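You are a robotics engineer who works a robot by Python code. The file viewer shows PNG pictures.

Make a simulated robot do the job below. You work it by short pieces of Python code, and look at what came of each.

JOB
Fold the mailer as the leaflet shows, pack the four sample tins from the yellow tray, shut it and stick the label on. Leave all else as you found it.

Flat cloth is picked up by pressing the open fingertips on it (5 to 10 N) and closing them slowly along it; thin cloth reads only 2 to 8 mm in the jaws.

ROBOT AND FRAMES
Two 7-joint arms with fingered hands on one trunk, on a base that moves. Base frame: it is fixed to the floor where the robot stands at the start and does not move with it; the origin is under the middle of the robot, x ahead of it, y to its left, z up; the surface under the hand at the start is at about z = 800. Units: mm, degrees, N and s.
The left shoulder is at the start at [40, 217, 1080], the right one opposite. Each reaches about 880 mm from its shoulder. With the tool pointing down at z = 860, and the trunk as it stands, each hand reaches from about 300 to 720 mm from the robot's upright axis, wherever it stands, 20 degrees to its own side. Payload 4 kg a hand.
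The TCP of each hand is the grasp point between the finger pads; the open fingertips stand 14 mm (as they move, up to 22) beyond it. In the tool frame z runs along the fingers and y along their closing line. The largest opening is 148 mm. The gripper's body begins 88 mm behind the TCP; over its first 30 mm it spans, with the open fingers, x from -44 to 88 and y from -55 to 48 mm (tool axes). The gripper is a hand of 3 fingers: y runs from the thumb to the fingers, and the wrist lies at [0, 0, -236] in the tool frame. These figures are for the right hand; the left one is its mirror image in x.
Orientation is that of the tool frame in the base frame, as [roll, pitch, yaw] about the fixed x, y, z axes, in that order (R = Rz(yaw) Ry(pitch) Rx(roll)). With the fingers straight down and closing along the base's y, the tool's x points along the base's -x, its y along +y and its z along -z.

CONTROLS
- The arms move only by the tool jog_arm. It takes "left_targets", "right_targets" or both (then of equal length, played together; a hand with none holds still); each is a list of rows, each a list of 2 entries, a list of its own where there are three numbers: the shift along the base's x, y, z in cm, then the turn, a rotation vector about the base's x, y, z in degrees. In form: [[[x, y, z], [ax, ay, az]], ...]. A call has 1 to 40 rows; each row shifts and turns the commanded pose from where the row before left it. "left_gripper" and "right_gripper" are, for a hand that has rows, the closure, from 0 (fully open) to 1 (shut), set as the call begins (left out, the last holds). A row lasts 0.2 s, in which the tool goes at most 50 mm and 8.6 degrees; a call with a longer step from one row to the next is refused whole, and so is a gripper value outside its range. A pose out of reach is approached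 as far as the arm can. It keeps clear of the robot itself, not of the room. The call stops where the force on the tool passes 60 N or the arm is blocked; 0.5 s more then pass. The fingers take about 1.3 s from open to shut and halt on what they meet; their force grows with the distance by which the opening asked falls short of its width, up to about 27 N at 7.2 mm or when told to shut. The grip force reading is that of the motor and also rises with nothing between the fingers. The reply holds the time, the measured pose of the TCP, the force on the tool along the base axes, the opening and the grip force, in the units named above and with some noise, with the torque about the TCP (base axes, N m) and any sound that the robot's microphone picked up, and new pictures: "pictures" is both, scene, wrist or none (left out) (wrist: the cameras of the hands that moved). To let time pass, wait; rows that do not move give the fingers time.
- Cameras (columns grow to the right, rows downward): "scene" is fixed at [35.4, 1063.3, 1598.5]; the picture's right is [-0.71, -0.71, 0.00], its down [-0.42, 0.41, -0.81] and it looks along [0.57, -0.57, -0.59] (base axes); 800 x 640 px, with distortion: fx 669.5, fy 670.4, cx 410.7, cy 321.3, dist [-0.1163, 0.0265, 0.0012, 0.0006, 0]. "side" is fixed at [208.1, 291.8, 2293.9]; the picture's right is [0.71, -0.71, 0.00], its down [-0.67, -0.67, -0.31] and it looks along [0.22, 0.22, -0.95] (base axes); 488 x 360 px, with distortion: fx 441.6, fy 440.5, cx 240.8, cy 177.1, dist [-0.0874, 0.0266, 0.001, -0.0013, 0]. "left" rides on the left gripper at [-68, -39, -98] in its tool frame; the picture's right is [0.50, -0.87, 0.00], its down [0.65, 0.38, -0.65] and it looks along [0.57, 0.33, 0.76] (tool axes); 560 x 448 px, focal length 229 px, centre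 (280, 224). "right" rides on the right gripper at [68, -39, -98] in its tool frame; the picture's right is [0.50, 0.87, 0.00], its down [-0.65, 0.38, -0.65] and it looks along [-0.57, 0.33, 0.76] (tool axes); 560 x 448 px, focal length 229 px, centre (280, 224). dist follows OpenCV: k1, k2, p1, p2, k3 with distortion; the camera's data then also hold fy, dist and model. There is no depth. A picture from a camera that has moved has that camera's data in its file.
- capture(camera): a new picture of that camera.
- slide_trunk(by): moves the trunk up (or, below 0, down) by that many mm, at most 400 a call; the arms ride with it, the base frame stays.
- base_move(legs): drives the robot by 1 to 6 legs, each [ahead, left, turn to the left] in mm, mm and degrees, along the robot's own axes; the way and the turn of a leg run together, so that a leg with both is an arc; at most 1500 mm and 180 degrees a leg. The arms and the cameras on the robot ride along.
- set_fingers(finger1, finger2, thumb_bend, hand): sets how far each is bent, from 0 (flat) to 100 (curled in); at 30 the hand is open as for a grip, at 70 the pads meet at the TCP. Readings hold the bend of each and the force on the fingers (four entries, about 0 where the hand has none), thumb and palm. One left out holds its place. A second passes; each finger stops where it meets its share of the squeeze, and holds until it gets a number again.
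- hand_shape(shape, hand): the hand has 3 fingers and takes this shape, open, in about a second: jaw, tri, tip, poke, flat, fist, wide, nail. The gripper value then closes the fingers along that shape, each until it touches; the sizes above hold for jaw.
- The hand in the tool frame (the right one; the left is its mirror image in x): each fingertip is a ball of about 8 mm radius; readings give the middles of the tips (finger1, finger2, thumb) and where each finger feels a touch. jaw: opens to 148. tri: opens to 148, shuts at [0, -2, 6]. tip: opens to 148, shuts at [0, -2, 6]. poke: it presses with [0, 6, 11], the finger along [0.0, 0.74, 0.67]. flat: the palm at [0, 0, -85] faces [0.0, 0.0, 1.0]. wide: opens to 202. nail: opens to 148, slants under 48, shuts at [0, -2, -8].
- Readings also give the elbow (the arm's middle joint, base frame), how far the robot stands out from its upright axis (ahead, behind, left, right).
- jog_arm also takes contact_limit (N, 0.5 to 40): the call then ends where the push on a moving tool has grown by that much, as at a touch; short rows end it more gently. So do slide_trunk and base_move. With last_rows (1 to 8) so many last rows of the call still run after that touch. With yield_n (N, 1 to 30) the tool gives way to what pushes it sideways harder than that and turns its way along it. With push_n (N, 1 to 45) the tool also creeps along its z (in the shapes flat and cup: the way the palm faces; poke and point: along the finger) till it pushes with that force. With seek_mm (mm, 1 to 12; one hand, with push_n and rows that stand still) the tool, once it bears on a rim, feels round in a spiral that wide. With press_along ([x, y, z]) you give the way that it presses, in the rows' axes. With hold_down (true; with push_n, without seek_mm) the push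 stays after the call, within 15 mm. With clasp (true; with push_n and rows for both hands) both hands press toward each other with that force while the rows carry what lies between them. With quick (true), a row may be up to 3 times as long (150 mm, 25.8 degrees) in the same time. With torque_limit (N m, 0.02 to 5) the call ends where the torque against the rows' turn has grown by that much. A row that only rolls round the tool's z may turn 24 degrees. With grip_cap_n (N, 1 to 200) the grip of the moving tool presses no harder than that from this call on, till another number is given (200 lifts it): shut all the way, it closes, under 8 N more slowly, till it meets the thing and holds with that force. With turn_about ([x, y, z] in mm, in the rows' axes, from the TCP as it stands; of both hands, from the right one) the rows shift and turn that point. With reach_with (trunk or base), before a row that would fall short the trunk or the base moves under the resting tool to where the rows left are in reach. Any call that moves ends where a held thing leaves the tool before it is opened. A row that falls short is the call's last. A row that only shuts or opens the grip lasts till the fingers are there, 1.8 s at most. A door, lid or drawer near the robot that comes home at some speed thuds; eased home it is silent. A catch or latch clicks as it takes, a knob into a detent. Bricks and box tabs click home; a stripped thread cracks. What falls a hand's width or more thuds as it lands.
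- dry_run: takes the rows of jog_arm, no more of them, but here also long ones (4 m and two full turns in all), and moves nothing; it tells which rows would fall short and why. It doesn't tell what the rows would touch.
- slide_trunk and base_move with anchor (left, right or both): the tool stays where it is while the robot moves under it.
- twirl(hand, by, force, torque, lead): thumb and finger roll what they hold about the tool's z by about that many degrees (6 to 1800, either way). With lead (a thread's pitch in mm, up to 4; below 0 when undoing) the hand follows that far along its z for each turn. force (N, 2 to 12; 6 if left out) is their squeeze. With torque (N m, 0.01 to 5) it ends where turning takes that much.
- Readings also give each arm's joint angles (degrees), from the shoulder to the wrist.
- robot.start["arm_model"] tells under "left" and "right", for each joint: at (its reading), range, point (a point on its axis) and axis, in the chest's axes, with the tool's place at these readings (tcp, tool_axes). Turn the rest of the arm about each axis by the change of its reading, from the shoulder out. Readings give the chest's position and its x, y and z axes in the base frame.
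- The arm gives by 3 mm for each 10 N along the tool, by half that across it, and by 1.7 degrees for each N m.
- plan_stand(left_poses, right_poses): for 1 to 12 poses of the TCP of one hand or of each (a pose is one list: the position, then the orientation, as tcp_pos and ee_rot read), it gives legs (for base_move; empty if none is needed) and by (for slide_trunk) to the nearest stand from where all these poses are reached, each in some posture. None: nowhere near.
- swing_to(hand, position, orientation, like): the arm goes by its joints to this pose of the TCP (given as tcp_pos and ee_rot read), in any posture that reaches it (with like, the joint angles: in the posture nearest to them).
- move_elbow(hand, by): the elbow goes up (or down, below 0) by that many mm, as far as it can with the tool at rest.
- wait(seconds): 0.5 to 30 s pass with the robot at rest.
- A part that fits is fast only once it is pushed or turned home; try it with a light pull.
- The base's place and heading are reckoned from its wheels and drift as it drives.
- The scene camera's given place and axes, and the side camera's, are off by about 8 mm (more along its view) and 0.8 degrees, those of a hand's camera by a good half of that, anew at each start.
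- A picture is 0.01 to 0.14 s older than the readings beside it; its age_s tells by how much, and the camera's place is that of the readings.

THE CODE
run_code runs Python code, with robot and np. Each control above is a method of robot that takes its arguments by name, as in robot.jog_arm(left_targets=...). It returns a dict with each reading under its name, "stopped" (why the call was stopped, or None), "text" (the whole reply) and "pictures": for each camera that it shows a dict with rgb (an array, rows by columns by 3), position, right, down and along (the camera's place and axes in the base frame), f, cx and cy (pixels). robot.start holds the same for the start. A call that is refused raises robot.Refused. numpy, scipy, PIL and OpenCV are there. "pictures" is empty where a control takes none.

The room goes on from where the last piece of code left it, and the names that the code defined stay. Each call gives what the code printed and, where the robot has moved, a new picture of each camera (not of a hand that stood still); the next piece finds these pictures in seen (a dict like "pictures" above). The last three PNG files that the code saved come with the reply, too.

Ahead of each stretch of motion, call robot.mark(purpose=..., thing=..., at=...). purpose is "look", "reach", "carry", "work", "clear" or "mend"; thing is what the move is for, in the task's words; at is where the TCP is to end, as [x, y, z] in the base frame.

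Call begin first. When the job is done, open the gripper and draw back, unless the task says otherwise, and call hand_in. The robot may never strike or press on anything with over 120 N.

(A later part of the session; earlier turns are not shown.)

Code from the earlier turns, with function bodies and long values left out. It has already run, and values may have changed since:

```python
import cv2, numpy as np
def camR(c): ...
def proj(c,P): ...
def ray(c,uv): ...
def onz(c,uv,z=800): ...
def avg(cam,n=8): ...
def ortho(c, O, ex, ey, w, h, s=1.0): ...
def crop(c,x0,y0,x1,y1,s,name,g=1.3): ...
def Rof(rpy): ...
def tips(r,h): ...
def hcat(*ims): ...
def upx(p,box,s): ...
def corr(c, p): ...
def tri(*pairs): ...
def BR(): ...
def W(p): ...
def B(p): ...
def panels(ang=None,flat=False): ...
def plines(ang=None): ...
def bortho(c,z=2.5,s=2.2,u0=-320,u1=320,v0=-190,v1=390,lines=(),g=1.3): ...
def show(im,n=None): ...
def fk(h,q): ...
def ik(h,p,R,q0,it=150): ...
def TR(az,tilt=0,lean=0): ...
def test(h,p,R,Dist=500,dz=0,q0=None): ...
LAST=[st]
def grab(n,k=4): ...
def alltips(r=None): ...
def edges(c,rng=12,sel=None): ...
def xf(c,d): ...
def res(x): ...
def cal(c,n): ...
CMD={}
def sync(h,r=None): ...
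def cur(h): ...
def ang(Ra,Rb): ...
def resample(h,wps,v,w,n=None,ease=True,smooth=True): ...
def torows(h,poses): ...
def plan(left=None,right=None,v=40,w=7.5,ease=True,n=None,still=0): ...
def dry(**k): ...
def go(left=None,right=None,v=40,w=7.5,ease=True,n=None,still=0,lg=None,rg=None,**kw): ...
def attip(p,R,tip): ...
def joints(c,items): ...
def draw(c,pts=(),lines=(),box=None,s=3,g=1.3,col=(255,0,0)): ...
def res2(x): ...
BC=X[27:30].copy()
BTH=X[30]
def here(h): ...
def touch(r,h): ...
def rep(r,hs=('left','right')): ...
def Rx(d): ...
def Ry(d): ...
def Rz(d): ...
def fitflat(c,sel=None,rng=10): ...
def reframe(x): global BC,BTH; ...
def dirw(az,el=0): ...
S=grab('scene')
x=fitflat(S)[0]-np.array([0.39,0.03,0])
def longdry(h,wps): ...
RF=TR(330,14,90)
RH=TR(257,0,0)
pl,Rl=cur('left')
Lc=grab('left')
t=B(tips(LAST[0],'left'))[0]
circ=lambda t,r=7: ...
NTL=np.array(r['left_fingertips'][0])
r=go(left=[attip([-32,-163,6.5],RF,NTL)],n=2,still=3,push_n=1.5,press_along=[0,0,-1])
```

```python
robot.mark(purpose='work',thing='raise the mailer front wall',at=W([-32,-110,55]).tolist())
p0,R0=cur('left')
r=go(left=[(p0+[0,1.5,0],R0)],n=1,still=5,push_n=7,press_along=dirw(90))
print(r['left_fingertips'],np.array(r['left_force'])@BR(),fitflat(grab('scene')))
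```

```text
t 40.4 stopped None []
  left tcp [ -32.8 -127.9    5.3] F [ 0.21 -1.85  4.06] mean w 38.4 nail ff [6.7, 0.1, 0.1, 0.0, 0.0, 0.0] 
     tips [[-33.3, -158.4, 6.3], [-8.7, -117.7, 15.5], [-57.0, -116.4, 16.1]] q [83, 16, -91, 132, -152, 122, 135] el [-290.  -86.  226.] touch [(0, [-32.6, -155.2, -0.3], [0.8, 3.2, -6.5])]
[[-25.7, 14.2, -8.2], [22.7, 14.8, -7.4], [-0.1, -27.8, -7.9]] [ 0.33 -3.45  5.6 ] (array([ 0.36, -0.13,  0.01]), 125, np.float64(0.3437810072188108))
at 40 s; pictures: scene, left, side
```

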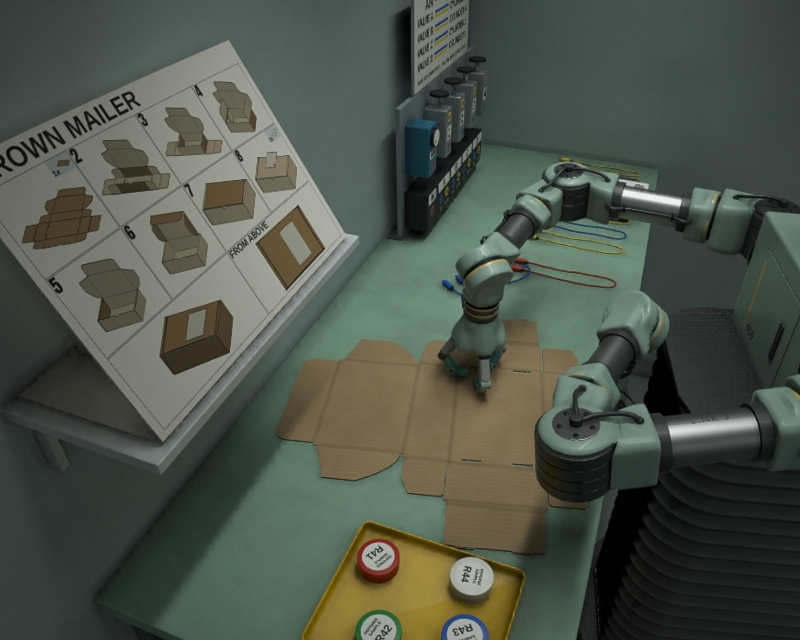

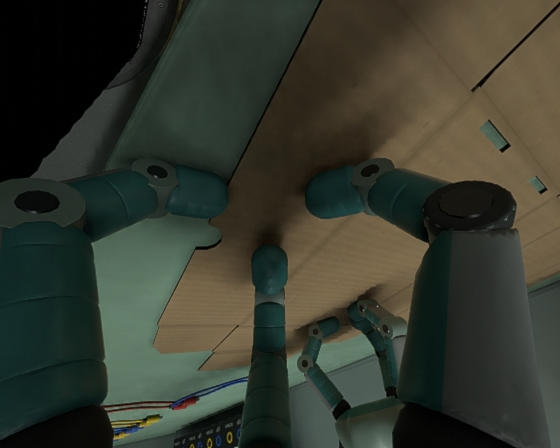

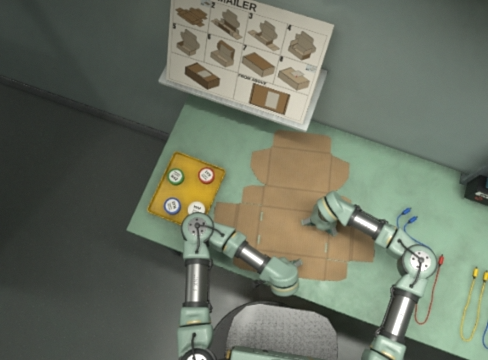

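```python
p0,R0=cur('left')
arc=[(p0+[0,73.5*(1-np.cos(a))+1.5*np.cos(a),73.5*np.sin(a)-1.5*np.sin(a)],R0) for a in np.radians([3,10,19,29,40,50])]
def rowsgo(h,poses,**kw):
    rows,end=torows(h,poses); r=robot.jog_arm(**{h+'_targets':rows},**kw); CMD[h]=end
    if r['stopped'] or 'push_n' in kw or 'yield_n' in kw: sync(h,r)
    return rep(r,[h])
r=rowsgo('left',arc,push_n=7,press_along=dirw(90,-15))
```

```text
t 42.1 stopped None []
  left tcp [-30.9 -94.9  56.5] F [ 0.14  0.02 -0.5 ]  w 37.7 nail ff [0.1, 0.1, 0.0, 0.0, 0.0, 0.0] 
     tips [[-31.5, -124.2, 57.2], [-6.7, -84.9, 66.7], [-55.0, -83.4, 67.5]] q [89, 17, -86, 128, -144, 122, 128] el [-301.  -81.  267.] touch None
at 42 s; pictures: scene, left, side
```

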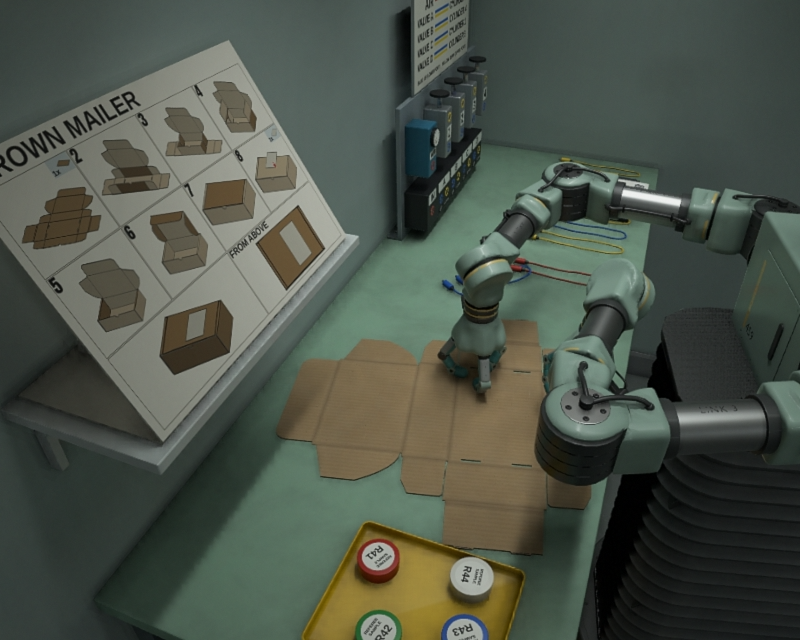

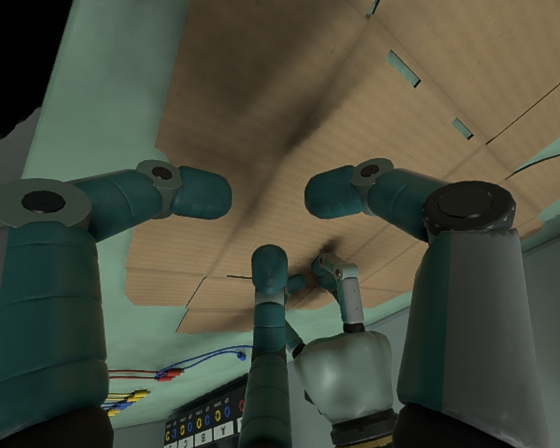

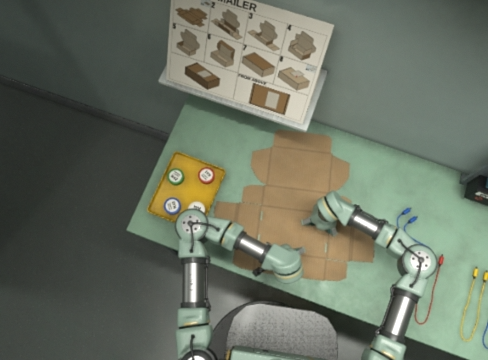

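```python
Lc=grab('left'); S=grab('scene'); print(fitflat(S),fitflat(Lc))
def grid(u0,u1,v0,v1,d=20,z=-1.7): return [W([[u,v0,z],[u,v1,z]]) for u in np.arange(u0,u1+1,d)]+[W([[u0,v,z],[u1,v,z]]) for v in np.arange(v0,v1+1,d)]
show(bortho(Lc,z=-1.7,lines=grid(-200,100,-240,-100),u0=-200,u1=100,v0=-240,v1=-100,s=4,g=1.6))
for uv in[(600,505),(587,600),(590,575),(640,290),(655,180)]: print(B(onz(S,np.array([uv],float),800.3))[0])
show(bortho(S,z=-1.7,lines=grid(-400,0,-200,-100,d=50),u0=-450,u1=0,v0=-220,v1=100,s=3))
```

```text
(array([-0.07,  0.61, -0.32]), 122, np.float64(0.3077393962157779)) (array([-1.72, -1.85, -0.12]), 68, np.float64(0.7105633649011702))
[-178.22 -156.83   -1.72]
[-338.94 -126.08   -1.72]
[-300.37 -132.77   -1.72]
[ 422.8  -302.5    -1.72]
[1025.35 -438.69   -1.72]
at 42 s; pictures: p17.png, p18.png
```

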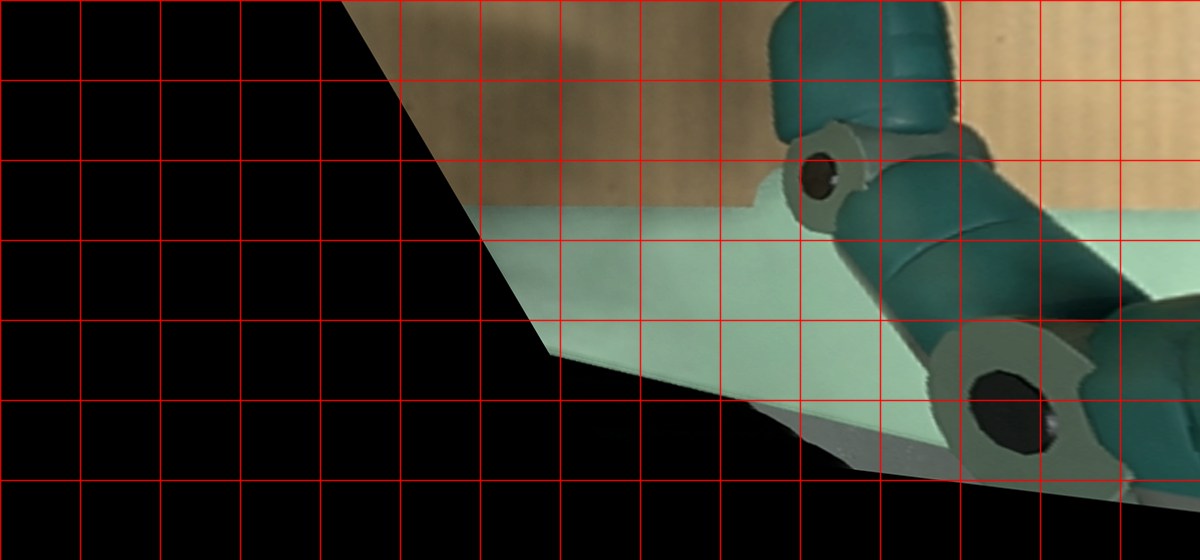

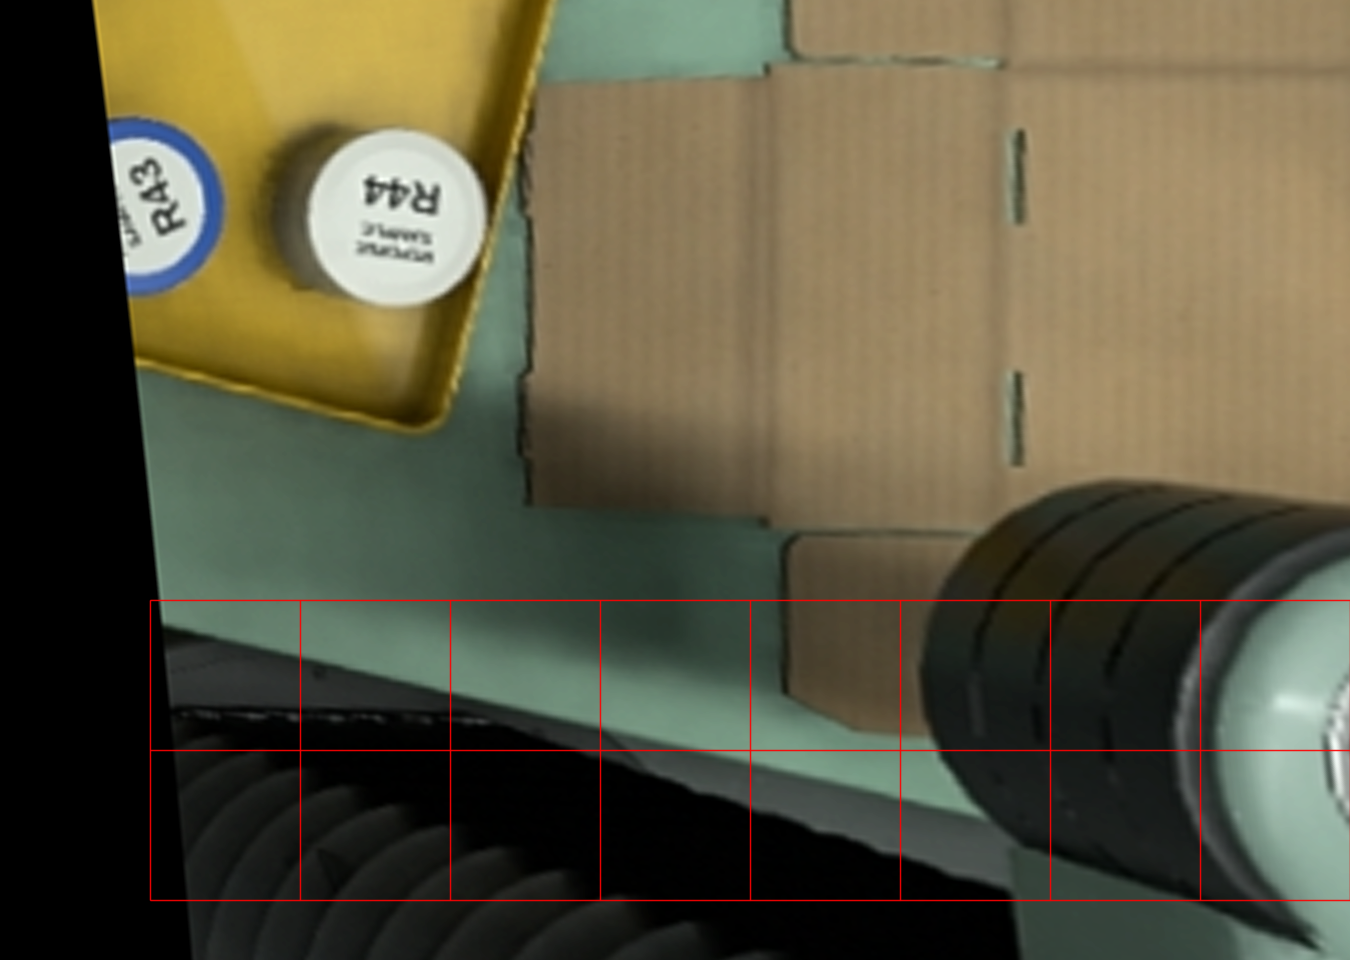

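```python
robot.mark(purpose='work',thing='draw the mailer blank over the table edge',at=W(cur('right')[0]+[0,-60,0]).tolist())
r=rep(robot.base_move(legs=[[-60,0,0]])); print(r['robot x, y, heading'],r.get('right_still pressing with'))
sync('left');sync('right')
BC0,BTH0=BC.copy(),BTH
reframe([0,-57,0]); S=grab('scene'); x=fitflat(S)[0]; print(x); reframe(x-[0.39,0,0]); print(fitflat(S))
Lc=grab('left'); print(fitflat(Lc))
show(bortho(S,z=1.2,lines=plines(),s=1.6,v0=-220))
```

```text
t 43.5 stopped None []
  left tcp [ -33.  -155.8   57. ] F [-0.23 -0.45  0.2 ]  w 37.7 nail ff [0.0, 0.1, 0.1, 0.0, 0.0, 0.0] 
     tips [[-33.6, -185.1, 57.6], [-8.8, -145.8, 67.2], [-57.1, -144.4, 68.0]] q [89, 17, -86, 127, -144, 122, 128] el [-302. -141.  269.] touch None
  right tcp [ 83.3 -16.5  -3.7] F [ 1.98 -4.75 27.7 ]  w 38.4 nail ff [10.5, 8.3, 0.1, 0.1, 8.9, 0.0] 
     tips [[101.3, -35.1, 8.2], [61.1, -25.8, 7.9], [89.3, 5.3, 8.7]] q [90, 22, -98, 89, -120, 98, 48] el [ 320. -165.  270.] touch [(0, [100.8, -35.1, 1.4], [-0.5, -0.0, -6.8]), (1, [61.6, -24.4, 0.3], [0.6, 1.5, -7.6]), (2, [88.5, 5.6, 0.8], [-0.7, 0.3, -7.9])]
[73.2, 50.7, 37.2] None
[-1.43  0.33 -1.61]
(array([ 0.29, -0.08, -0.17]), 122, np.float64(0.34782183404883077))
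(array([-0.58, -3.8 ,  0.03]), 56, np.float64(0.7077408864790926))
at 44 s; pictures: scene, right, left, side, p19.png
```

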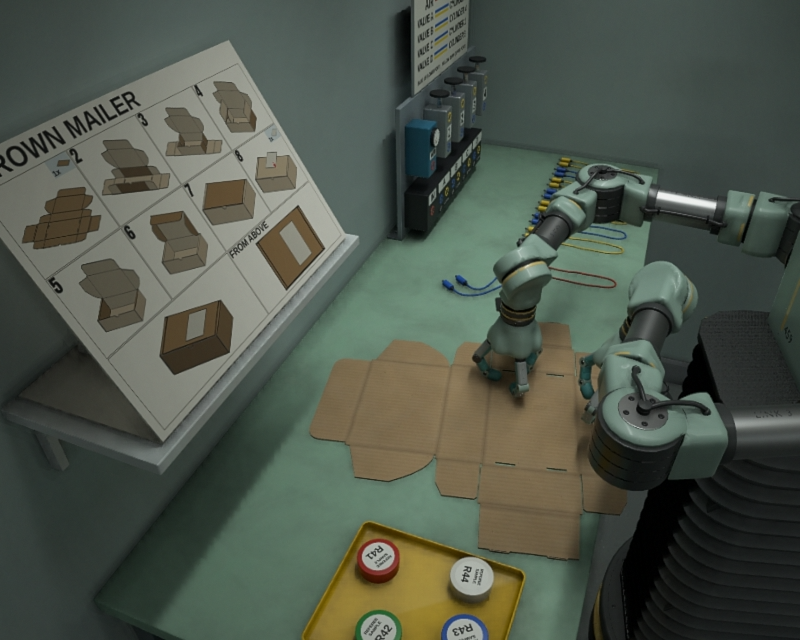

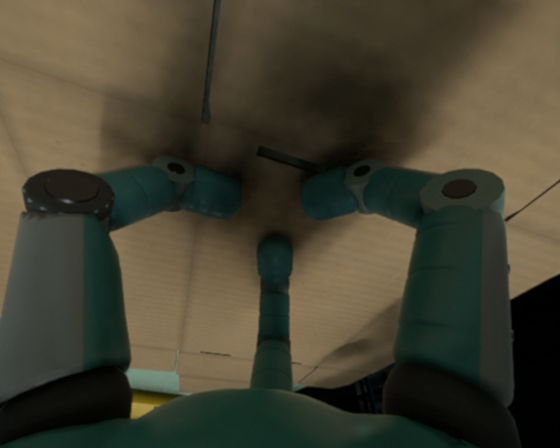

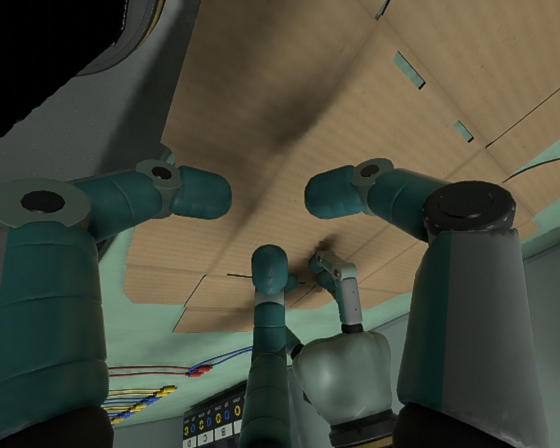

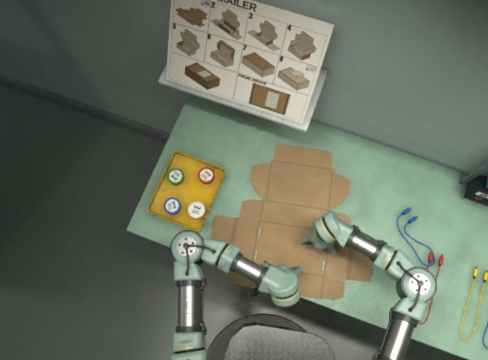

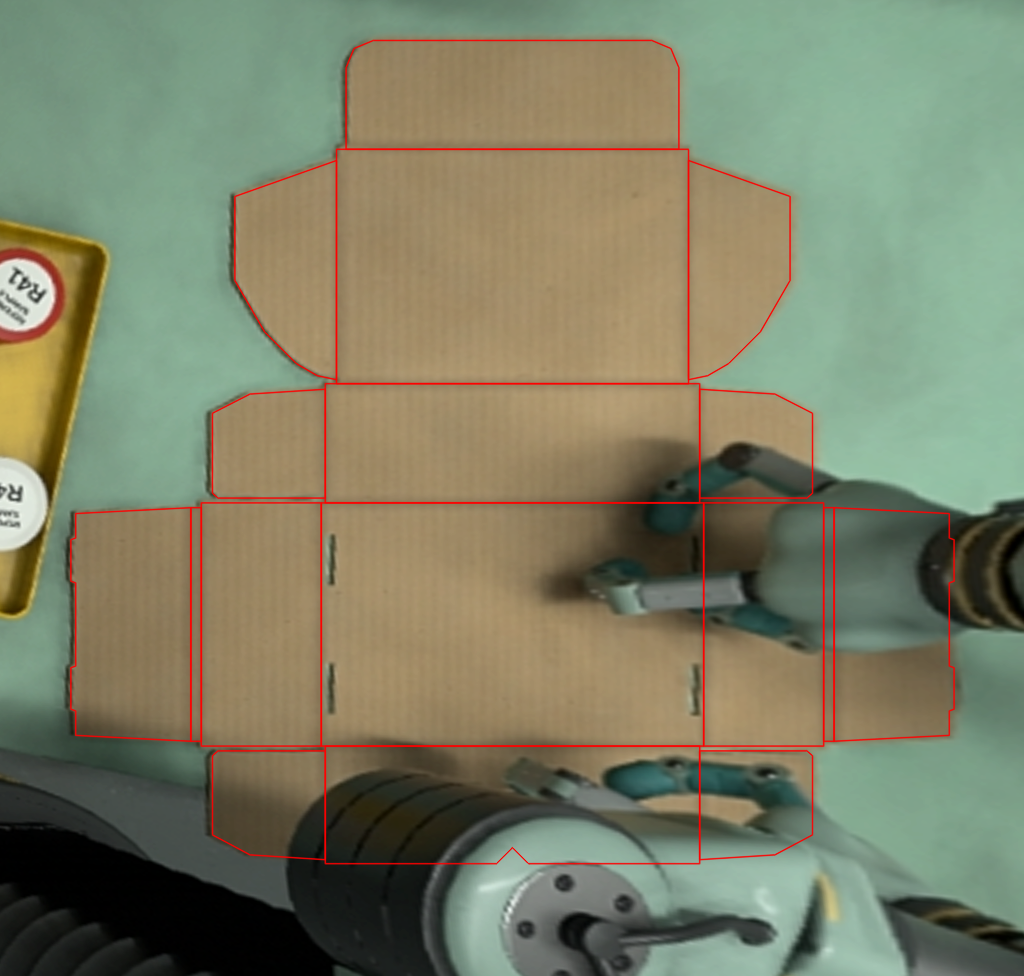

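```python
def finger2d(r,z,slant):
    s=np.radians(slant); tip=np.array([r,z],float); dip=tip-22*np.array([-np.sin(s),np.cos(s)]); base=np.array([40,-95.])
    d=dip-base; L=min(np.linalg.norm(d),88.4); a=(55**2-33.5**2+L*L)/(2*L); hh=np.sqrt(max(55**2-a*a,0)); e=d/np.linalg.norm(d)
    pip=base+a*e+hh*np.array([e[1],-e[0]]); return [base,pip,dip,tip]
def fing(shape,r):
    if shape=='flat': return finger2d(40,15,0)
    if shape=='nail': return finger2d(r,-8,67)
    if shape=='wide': return finger2d(r,np.interp(r,[82,109],[6,-12]),np.interp(r,[8,30,82,109],[40,36,-13,-38]))
    return finger2d(r,6,np.interp(r,[8,30,82],[42,36,-13]))
def handpts(h,fs):
    sx=1 if h=='right' else -1; P=[];Rr=[];Nm=[]
    for k,(az,f) in enumerate(zip((30,150,-90),fs)):
        d=np.array([sx*np.cos(np.radians(az)),np.sin(np.radians(az)),0])
        for j,(a,b,n,rad) in enumerate(zip(f[:-1],f[1:],(6,4,4),(10.5,9.5,8.5))):
            for t in np.linspace(0,1,n): q=a+(b-a)*t; P.append(d*q[0]+[0,0,q[1]]); Rr.append(rad); Nm.append(f'f{k}'+('tip' if j==2 and t>.5 else 'pmd'[j]))
    for a in np.radians(np.arange(0,360,30)):
        for z in(-100,-125): P.append([34*np.cos(a),34*np.sin(a),z]); Rr.append(15); Nm.append('palm')
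    P.append([0,0,-110]);Rr.append(25);Nm.append('palm')
    for z,rad in((-160,36),(-190,40),(-236,58)): P.append([0,0,z]);Rr.append(rad);Nm.append('wrist')
    P.append([sx*74,-43,-108]);Rr.append(17);Nm.append('cam')
    return np.array(P,float),np.array(Rr),Nm
def pdist(P,poly):
    c=poly.mean(0); U,S_,Vt=np.linalg.svd(poly-c); q=(P-c)@Vt.T; w=((poly-c)@Vt.T)[:,:2]
    a=w; b=np.roll(w,-1,0); d=b-a; t=np.clip(((q[:,None,:2]-a)*d).sum(-1)/(d*d).sum(-1),0,1)
    e=np.linalg.norm(q[:,None,:2]-a-t[...,None]*d,axis=-1).min(1)
    cr=((a[:,1]>q[:,None,1])!=(b[:,1]>q[:,None,1]))&(q[:,None,0]<d[:,0]*(q[:,None,1]-a[:,1])/(d[:,1]+1e-12)+a[:,0])
    e[cr.sum(1)%2==1]=0
    return np.hypot(e,q[:,2])-1.5
def clear(h,pose,fs,angs=None,k=3,table=True,off=(0,0,-1.5)):
    P,Rr,Nm=handpts(h,fs); P=pose[0]+P@pose[1].T; out={}
    for n,poly in panels(angs).items():
        d=pdist(P,poly+off)-Rr
        for i in np.argsort(d)[:12]: out.setdefault((Nm[i],n),round(float(d[i]),1))
    if table:
        d=P[:,2]+1.7-Rr
        for i in np.argsort(d)[:6]: out.setdefault((Nm[i],'table'),round(float(d[i]),1))
    return sorted(out.items(),key=lambda x:x[1])[:k]
def same(shape,r): return [fing(shape,r)]*3
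NTL=np.array([-26.8,15.5,-8.2])  # r=31
def RK(lean,tilt): return TR(lean+240,tilt,lean)
hookin=[attip([-80,-160,45],RK(70,24),NTL),attip([-103,-171,12],RK(55,33),NTL),attip([-102,-168,-12],RK(55,33),NTL),attip([-92,-143,-12],RK(55,33),NTL)]
def wallpt(phi,rho,off=9.3,v0=-79.8): a=np.radians(phi); return v0-rho*np.cos(a)-off*np.sin(a), -0.2+rho*np.sin(a)-off*np.cos(a)
fold=[]; 
for phi in (5,15,30,45,60,75,90,105,118):
    f=min(phi/75,1); v,z=wallpt(phi,62-4*f); fold.append(attip([-92+6*f,v,z],RK(55+25*f,33-21*f),NTL)); print(phi,clear('left',fold[-1],same('nail',31),dict(F=phi),off=(0,-3.8,-1.5),table=False))
for p in hookin: print(clear('left',p,same('nail',31),off=(0,-3.8,-1.5),table=False))
dry(left=hookin,v=25); longdry('left',hookin+fold)
```

```text
5 [(('f0tip', 'F'), -0.5), (('f0d', 'F'), 2.7), (('f0m', 'F'), 4.5)]
15 [(('f0tip', 'F'), -0.5), (('f0d', 'F'), 4.2), (('f0m', 'F'), 6.4)]
30 [(('f0tip', 'F'), -0.6), (('f0d', 'F'), 6.4), (('f0m', 'F'), 9.3)]
45 [(('f0tip', 'F'), -0.6), (('f0d', 'F'), 8.7), (('f0m', 'F'), 12.3)]
60 [(('f0tip', 'F'), -0.6), (('f0d', 'F'), 10.7), (('f0m', 'F'), 15.4)]
75 [(('f0tip', 'F'), -0.7), (('f0d', 'F'), 12.3), (('f0m', 'F'), 17.8)]
90 [(('f0tip', 'F'), -0.7), (('f0d', 'F'), 13.5), (('f0m', 'F'), 19.6)]
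105 [(('f0tip', 'F'), -0.8), (('f0d', 'F'), 13.7), (('f1tip', 'F'), 17.3)]
118 [(('f0tip', 'F'), -0.8), (('f0d', 'F'), 13.0), (('f1tip', 'F'), 14.6)]
[(('f0tip', 'F'), 35.5), (('f0d', 'F'), 39.2), (('f0m', 'F'), 41.3)]
[(('f0tip', 'F'), 11.3), (('f0tip', 'FL'), 17.3), (('f0d', 'F'), 20.9)]
[(('f2tip', 'F'), 3.3), (('f1tip', 'F'), 3.3), (('f0tip', 'F'), 8.9)]
[(('f0tip', 'F'), 2.0), (('f2tip', 'F'), 3.3), (('f1tip', 'F'), 3.3)]
10 rows: left hand would fall short: row 5, 6, 7 (row 5: joint 4 at its end (1 is at the shoulder); short by 14.0 mm and 7.0 degrees; the last pose is in reach with the trunk moved by 50.0 mm; with reach_with the robot looks for a place from which the rows are in reach)
left fingertips at the last pose, as now bent (base frame): [[300.0, 337.0, 792.0], [335.0, 314.0, 814.0], [335.0, 362.0, 814.0]]
left left hand would fall short: row 1, 2, 3, 4, 5, 6 (row 1: joint 4 at its end (1 is at the shoulder); short by 7.0 mm and 3.0 degrees; another posture of the arm reaches the last pose; with reach_with the robot looks for a place from which the rows are in reach)
at 44 s; pictures: scene, side
```

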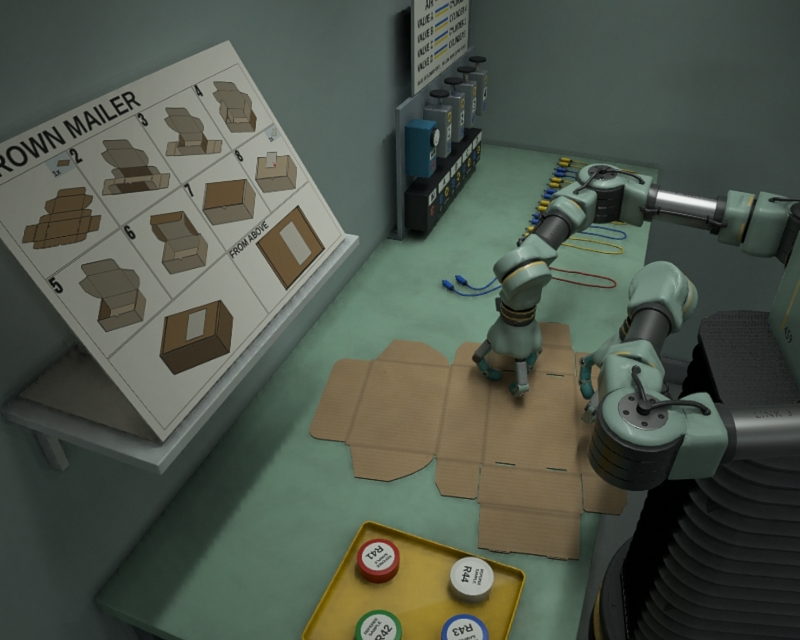

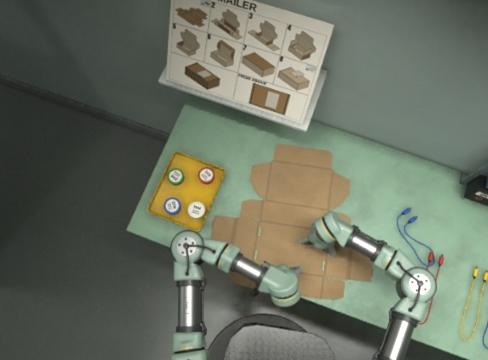

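```python
def mkhook(lean,tilt,faz):
    R=TR(faz+240,tilt,lean)
    hk=[attip([-75,-157,38],TR(faz+255,20,lean+5),NTL),attip([-97,-167,10],TR(faz+240,tilt-3,lean),NTL),attip([-97,-166,-12],R,NTL),attip([-90,-142,-12],R,NTL)]
    fo=[]
    for phi in (5,15,30,45,60,75,90,105,118):
        f=min(phi/75,1); v,z=wallpt(phi,62-4*f); fo.append(attip([-90+6*f,v,z],TR(faz+240+(80-faz)*f,tilt+(10-tilt)*f,lean+(70-lean)*f),NTL))
    return hk,fo
for lean,tilt,faz in((40,33,45),(33,34,45),(40,35,60),(30,36,50)):
    hk,fo=mkhook(lean,tilt,faz); print(lean,tilt,faz,clear('left',hk[2],same('nail',31),off=(0,-3.8,-1.5),table=False),clear('left',hk[3],same('nail',31),off=(0,-3.8,-1.5),table=False,k=4))
    longdry('left',hk+fo)
```

```text
40 33 45 [(('f2tip', 'F'), 2.0), (('f1tip', 'F'), 5.0), (('f0tip', 'F'), 7.4)] [(('f2tip', 'F'), 2.0), (('f0tip', 'F'), 2.0), (('f0m', 'F'), 3.5), (('f0d', 'F'), 4.5)]
left left hand would fall short: row 2, 3, 4, 5 (row 2: joint 4 at its end (1 is at the shoulder); short by 23.0 mm and 12.0 degrees; another posture of the arm reaches the last pose; with reach_with the robot looks for a place from which the rows are in reach)
33 34 45 [(('f2tip', 'F'), 0.3), (('f1tip', 'F'), 6.9), (('f2d', 'F'), 7.4)] [(('f2tip', 'F'), 0.3), (('f0tip', 'F'), 2.0), (('f0m', 'F'), 3.3), (('f0d', 'F'), 4.6)]
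left left hand would fall short: row 2, 3 (row 2: joint 4 at its end (1 is at the shoulder); short by 19.0 mm and 11.0 degrees; another posture of the arm reaches the last pose; with reach_with the robot looks for a place from which the rows are in reach)
40 35 60 [(('f2tip', 'F'), -2.2), (('f2d', 'F'), 3.8), (('f2d', 'FL'), 5.0)] [(('f2tip', 'F'), -2.2), (('f0tip', 'F'), 2.0), (('f2tip', 'floor'), 3.3), (('f2d', 'F'), 3.8)]
left left hand would fall short: row 2, 3, 4, 5 (row 2: joint 4 at its end (1 is at the shoulder); short by 22.0 mm and 12.0 degrees; another posture of the arm reaches the last pose; with reach_with the robot looks for a place from which the rows are in reach)
30 36 50 [(('f2tip', 'F'), -1.7), (('f2d', 'F'), 4.3), (('f2m', 'F'), 6.3)] [(('f2tip', 'F'), -1.7), (('f0tip', 'F'), 2.0), (('f2tip', 'floor'), 3.4), (('f2d', 'F'), 4.3)]
left left hand would fall short: row 2, 3 (row 2: joint 4 at its end (1 is at the shoulder); short by 17.0 mm and 11.0 degrees; another posture of the arm reaches the last pose; with reach_with the robot looks for a place from which the rows are in reach)
at 44 s; pictures: scene, side
```

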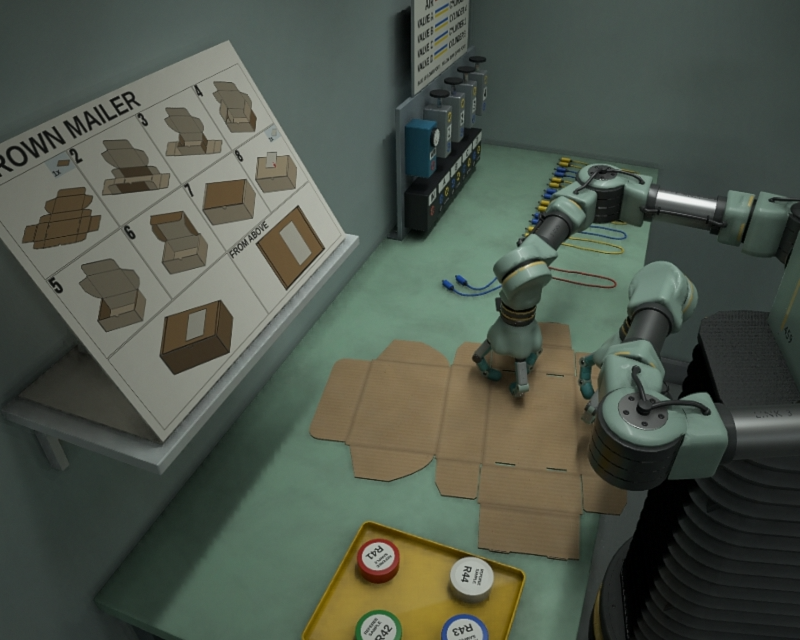

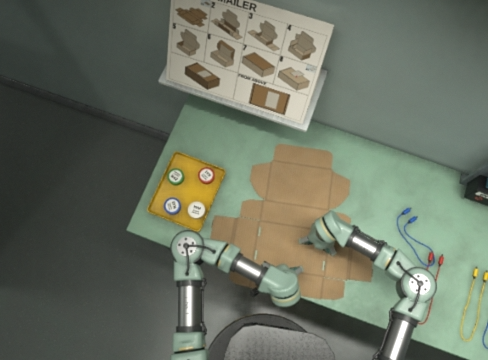

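```python
robot.mark(purpose='reach',thing='underside of the mailer front wall',at=W(hk[-1][0]).tolist())
r=rep(robot.slide_trunk(by=90,anchor='both')); sync('left'); sync('right'); print(B(r['chest position']))
hk,fo=mkhook(48,33,48); print(clear('left',hk[3],same('nail',31),off=(0,-3.8,-1.5),table=False,k=4))
longdry('left',hk+fo)
print(fitflat(grab('scene')),fitflat(grab('left')))
```

```text
t 45.5 stopped None []
  left tcp [-27.8 -99.1  56.3] F [1.4 0.7 0. ]  w 37.7 nail ff [0.1, 0.2, 0.0, 0.0, 0.1, 0.0] 
     tips [[-27.6, -128.4, 57.0], [-4.0, -88.4, 66.5], [-52.3, -88.3, 67.3]] q [79, 17, -94, 126, -155, 116, 131] el [-302. -101.  292.] touch None
  right tcp [82.7 42.4 -0.7] F [-0.01 -2.36  6.6 ]  w 36.6 nail ff [3.5, 2.6, 0.1, 0.0, 1.7, 0.0] 
     tips [[101.8, 25.1, 9.1], [59.1, 34.0, 9.3], [87.7, 67.7, 8.6]] q [81, 21, -100, 85, -125, 91, 51] el [ 321. -102.  302.] touch [(0, [100.2, 27.6, 1.6], [-1.6, 2.5, -7.6]), (1, [61.4, 35.1, 2.0], [2.3, 1.0, -7.3]), (2, [87.1, 67.1, 1.3], [-0.6, -0.6, -7.3])]
[  -0.72 -483.92  362.28]
[(('f0tip', 'F'), 2.0), (('f1tip', 'F'), 3.3), (('f2tip', 'F'), 3.3), (('f0d', 'F'), 4.5)]
left left hand would fall short: row 2, 3, 4, 5, 6 (row 2: joint 4, 5 at its end (1 is at the shoulder); short by 18.0 mm and 10.0 degrees; another posture of the arm reaches the last pose; with reach_with the robot looks for a place from which the rows are in reach)
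(array([ 0.27, -0.04, -0.16]), 131, np.float64(0.4237607983530449)) (array([-4.06, -3.39, -0.35]), 38, np.float64(1.0349009027394263))
at 46 s; pictures: scene, side
```

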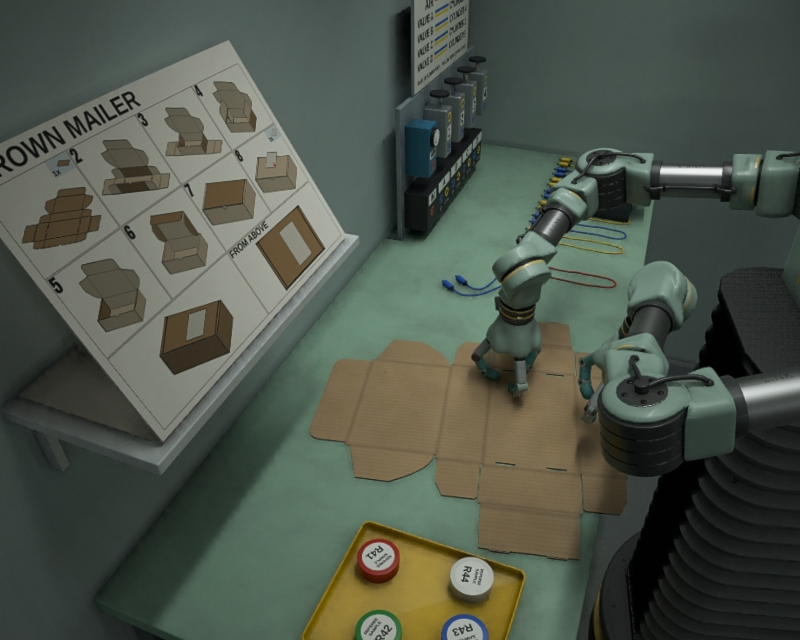

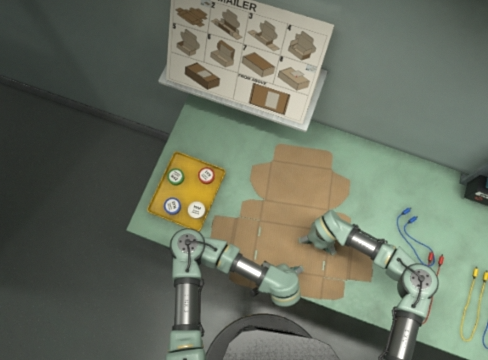

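```python
def okrun(h,wps):
    r=robot.dry_run(**{h+'_targets':torows(h,wps)[0]}); t=r['text'].split('\n')[0]; return 'OK' if 'every row' in t else t[t.find('row'):t.find('degrees')]
for lean,tilt,faz in((30,32,30),(20,32,25),(10,33,20),(15,30,10),(25,30,15),(35,28,15),(0,35,10)):
    hk,fo=mkhook(lean,tilt,faz); print(lean,tilt,faz,clear('left',hk[3],same('nail',31),off=(0,-3.8,-1.5),table=False,k=4),okrun('left',hk+fo))
```

```text
30 32 30 [(('f0m', 'F'), -0.5), (('f0m', 'FL'), 0.7), (('f0tip', 'F'), 2.0), (('f1tip', 'F'), 2.7)] row 3 (row 3: joint 5 at its end (1 is at the shoulder); short by 4.0 mm and 1.0 
20 32 25 [(('f0m', 'FL'), -2.0), (('f0m', 'F'), -1.3), (('f0p', 'FL'), 0.6), (('f2tip', 'F'), 1.3)] OK
10 33 20 [(('f0m', 'FL'), -5.1), (('f0p', 'FL'), -4.6), (('f0m', 'F'), -0.7), (('f2tip', 'F'), 0.4)] OK
15 30 10 [(('f0m', 'FL'), -8.7), (('f0p', 'FL'), -7.4), (('f0m', 'F'), -1.9), (('f0tip', 'F'), 2.0)] OK
25 30 15 [(('f0m', 'FL'), -6.5), (('f0p', 'FL'), -3.2), (('f0m', 'F'), -2.3), (('f1tip', 'F'), -0.1)] OK
35 28 15 [(('f0m', 'FL'), -5.6), (('f0m', 'F'), -4.0), (('f1tip', 'F'), -3.6), (('f0p', 'FL'), -0.4)] row 3 (row 3: joint 4, 5 at its end (1 is at the shoulder); short by 18.0 mm and 3.0 
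0 35 10 [(('f0p', 'FL'), -11.8), (('f0m', 'FL'), -10.8), (('f0m', 'F'), 0.7), (('f2tip', 'F'), 1.6)] OK
at 46 s; pictures: scene, side
```

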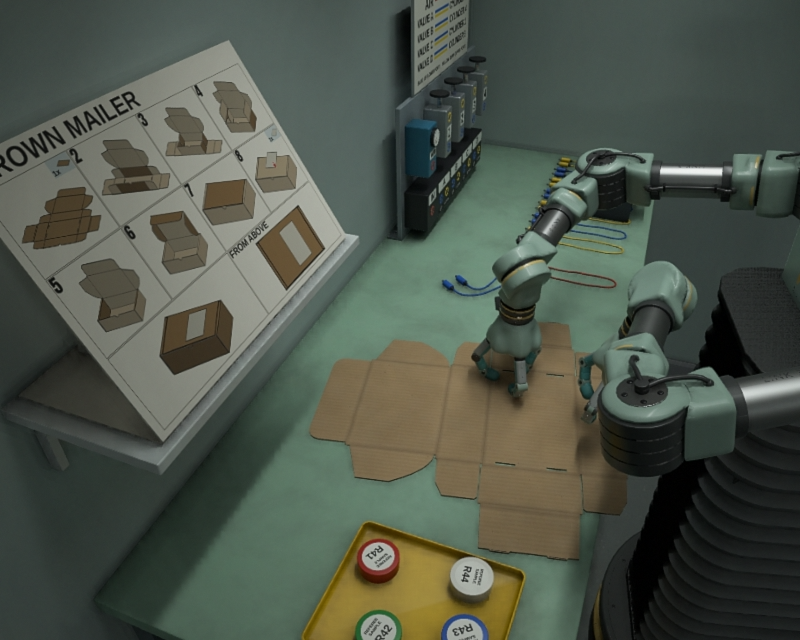

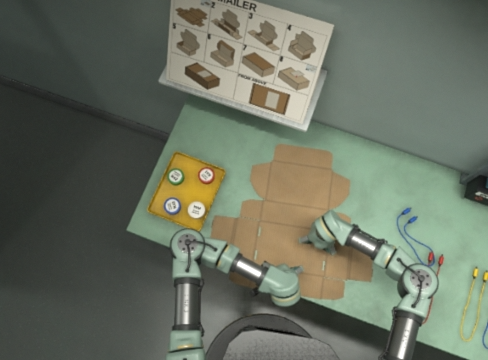

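```python
def mkhook(lean,tilt,faz,u=-85,vv=-144):
    R=TR(faz+240,tilt,lean)
    hk=[attip([u+12,-157,38],TR(faz+262,20,lean+5),NTL),attip([u-5,-167,10],TR(faz+240,tilt-3,lean),NTL),attip([u-5,-166,-12],R,NTL),attip([u,vv,-12],R,NTL)]
    fo=[]
    for phi in (5,15,30,45,60,75,90,105,118):
        f=min(phi/75,1); v,z=wallpt(phi,63-5*f); fo.append(attip([u+10*f,v,z],TR(faz+240+(80-faz)*f,tilt+(10-tilt)*f,lean+(50-lean)*f),NTL))
    return hk,fo
for lean,tilt,faz in((26,36,32),(22,38,30),(24,40,35),(18,40,30),(28,35,33)):
    hk,fo=mkhook(lean,tilt,faz); print(lean,tilt,faz,clear('left',hk[3],same('nail',31),off=(0,-3.8,-1.5),table=False,k=4),okrun('left',hk+fo))
```

```text
26 36 32 [(('f0tip', 'F'), 2.0), (('f0m', 'F'), 2.5), (('f2tip', 'F'), 3.5), (('f0m', 'FL'), 4.6)] OK
22 38 30 [(('f0tip', 'F'), 2.0), (('f0m', 'F'), 2.5), (('f0m', 'FL'), 3.9), (('f2tip', 'F'), 4.1)] OK
24 40 35 [(('f0tip', 'F'), 2.0), (('f2tip', 'F'), 4.1), (('f0m', 'F'), 4.6), (('f0d', 'F'), 6.1)] OK
18 40 30 [(('f0tip', 'F'), 2.0), (('f0m', 'F'), 2.9), (('f2tip', 'F'), 3.7), (('f0m', 'FL'), 4.1)] OK
28 35 33 [(('f0tip', 'F'), 2.0), (('f0m', 'F'), 2.3), (('f2tip', 'F'), 3.2), (('f0m', 'FL'), 4.8)] OK
at 46 s; pictures: scene, side
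```

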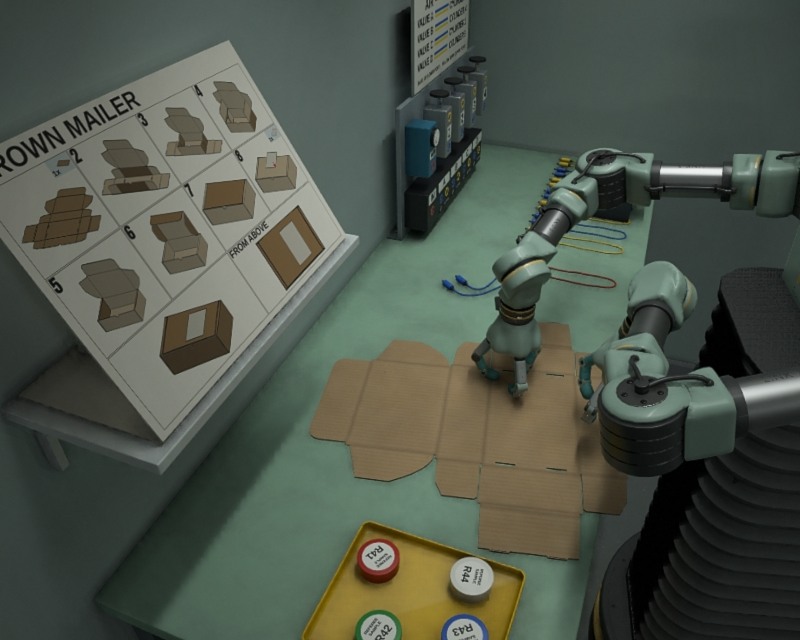

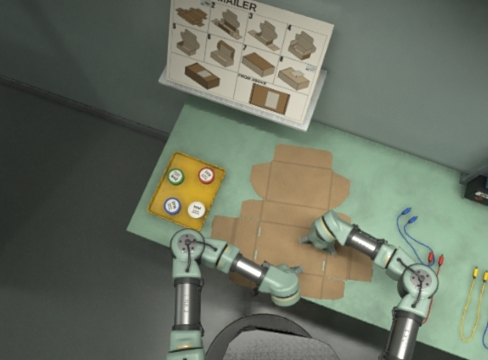

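```python
hk,fo=mkhook(24,39,34)
for phi,p in zip((5,15,30,45,60,75,90,105,118),fo): print(phi,clear('left',p,same('nail',31),dict(F=phi),off=(0,-3.8,-1.5),table=False,k=5)[1:])
r=go(right=here('right'),n=2,push_n=12,press_along=[0,0,-1],hold_down=True)
r=go(left=hk[:3],v=22,lg=0.69)
print(r['left_fingertips'])
Lc=grab('left'); t=B(tips(LAST[0],'left'))[0]; print(fitflat(Lc))
show(bortho(Lc,z=0,lines=plines()+[circ(t)],u0=-160,u1=60,v0=-200,v1=-80,s=5,g=1.6))
```

```text
5 [(('f0m', 'F'), 2.1), (('f0d', 'F'), 3.6), (('f0m', 'FL'), 5.2), (('f2tip', 'F'), 8.7)]
15 [(('f0m', 'F'), 4.3), (('f0d', 'F'), 4.3), (('f0m', 'FL'), 8.7), (('f1tip', 'F'), 9.9)]
30 [(('f0d', 'F'), 5.9), (('f0m', 'F'), 8.1), (('f1tip', 'F'), 10.0), (('f0m', 'FL'), 15.1)]
45 [(('f0d', 'F'), 7.9), (('f0m', 'F'), 11.1), (('f1tip', 'F'), 12.6), (('f1d', 'F'), 18.1)]
60 [(('f0d', 'F'), 10.0), (('f0m', 'F'), 14.3), (('f1tip', 'F'), 17.0), (('f1d', 'F'), 22.3)]
75 [(('f0d', 'F'), 11.9), (('f0m', 'F'), 17.1), (('f1tip', 'F'), 22.2), (('f1d', 'F'), 27.8)]
90 [(('f0d', 'F'), 13.2), (('f0m', 'F'), 19.2), (('f1tip', 'F'), 21.2), (('f1d', 'F'), 24.9)]
105 [(('f0d', 'F'), 13.6), (('f1tip', 'F'), 17.7), (('f0m', 'F'), 19.8), (('f1d', 'F'), 21.5)]
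118 [(('f0d', 'F'), 13.2), (('f1tip', 'F'), 15.0), (('f0m', 'F'), 19.2), (('f1d', 'F'), 19.7)]
t 46.1 stopped None []
  right tcp [82.7 42.5 -0.8] F [-0.63 -2.42  8.44] mean w 36.7 nail ff [4.2, 3.5, 0.0, 0.0, 2.4, 0.1] 
     tips [[101.8, 25.1, 9.0], [59.1, 34.1, 9.2], [87.7, 66.9, 7.7]] q [81, 21, -100, 85, -125, 91, 51] el [ 321. -102.  302.] touch [(0, [99.6, 27.8, 1.5], [-2.2, 2.6, -7.6]), (1, [62.6, 34.1, 0.8], [3.4, -0.0, -8.4]), (2, [87.9, 67.3, 1.3], [0.1, 0.4, -6.4])]
t 49.6 stopped None []
  left tcp [ -66.1 -149.7    1.5] F [ 0.08 -0.56  0.5 ]  w 47.5 nail ff [0.0, 0.0, 0.0, 0.0, 0.0, 0.1] 
     tips [[-90.3, -166.3, -11.5], [-47.2, -167.3, 19.9], [-74.6, -122.7, 13.6]] q [62, 50, -100, 138, -162, 58, 89] el [-476. -228.  232.] touch None
[[-26.9, 15.5, -7.9], [26.4, 15.8, -7.9], [-0.1, -29.8, -7.6]]
(array([-2.05, -1.4 , -0.21]), 20, np.float64(0.432184179283239))
at 50 s; pictures: scene, left, side, p20.png
```

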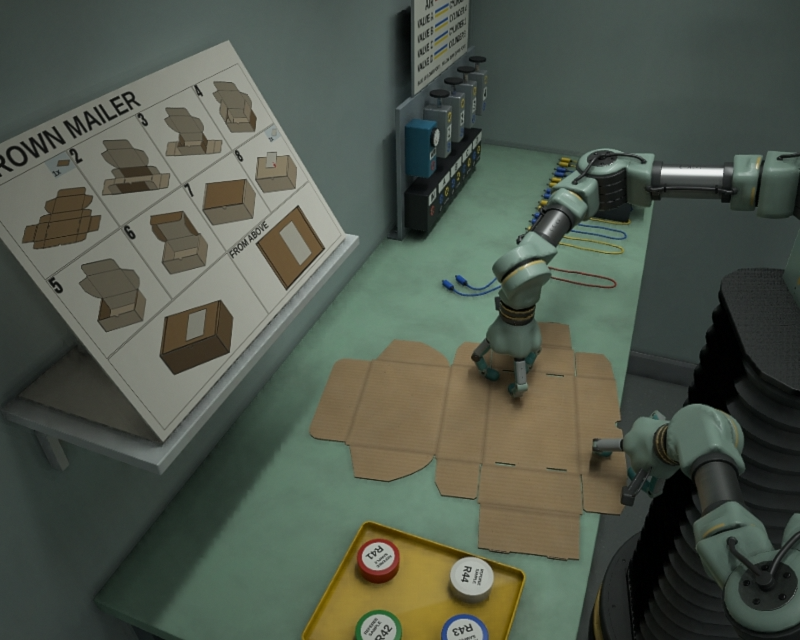

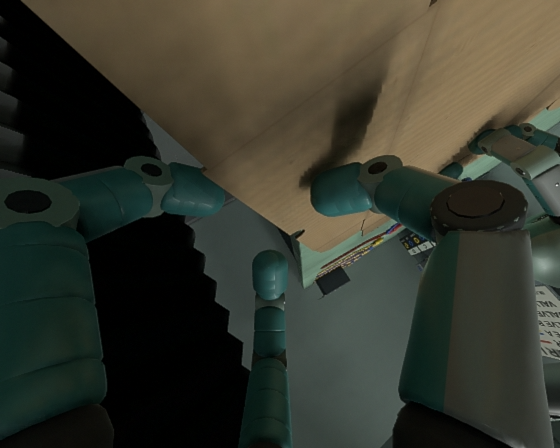

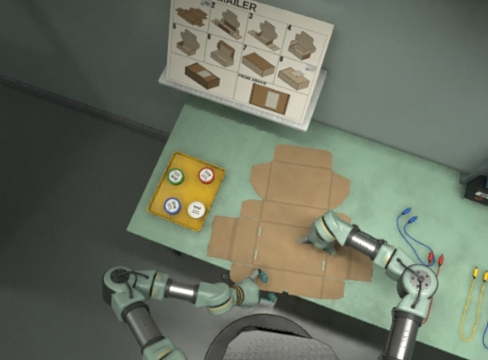

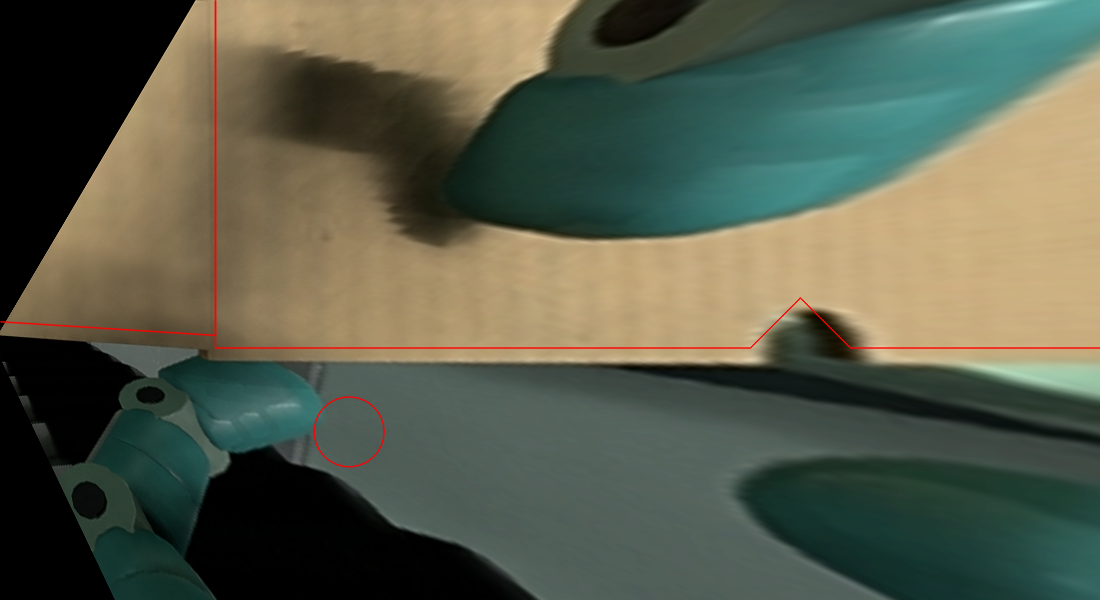

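```python
def foldpose(phi,lean=24,tilt=39,faz=34,u=-85):
    f=min(phi/75,1); v,z=wallpt(phi,63-5*f,v0=-78.5); return attip([u+10*f,v,z],TR(faz+240+(80-faz)*f,tilt+(10-tilt)*f,lean+(50-lean)*f),NTL)
robot.mark(purpose='work',thing='raise the mailer front wall',at=W(foldpose(118)[0]).tolist())
r=go(left=[attip([-85,-143,-12],hk[3][1],NTL)]+[foldpose(p) for p in(5,15,30,45,60)],v=14,w=6,still=2)
print(r['right_mean force'])
```

```text
t 52.7 stopped None []
  left tcp [-67.5 -88.6  45.6] F [-2.74 -4.26 -4.32] mean w 47.5 nail ff [5.2, 0.1, 0.1, 0.0, 0.1, 0.1] 
     tips [[-78.2, -118.1, 46.5], [-39.4, -85.6, 60.1], [-88.8, -66.9, 53.7]] q [77, 33, -94, 129, -146, 94, 110] el [-394. -135.  287.] touch [(0, [-76.8, -115.5, 52.5], [1.4, 2.6, 6.0])]
[2.14, 2.16, 16.48]
at 53 s; pictures: scene, right, left, side
```

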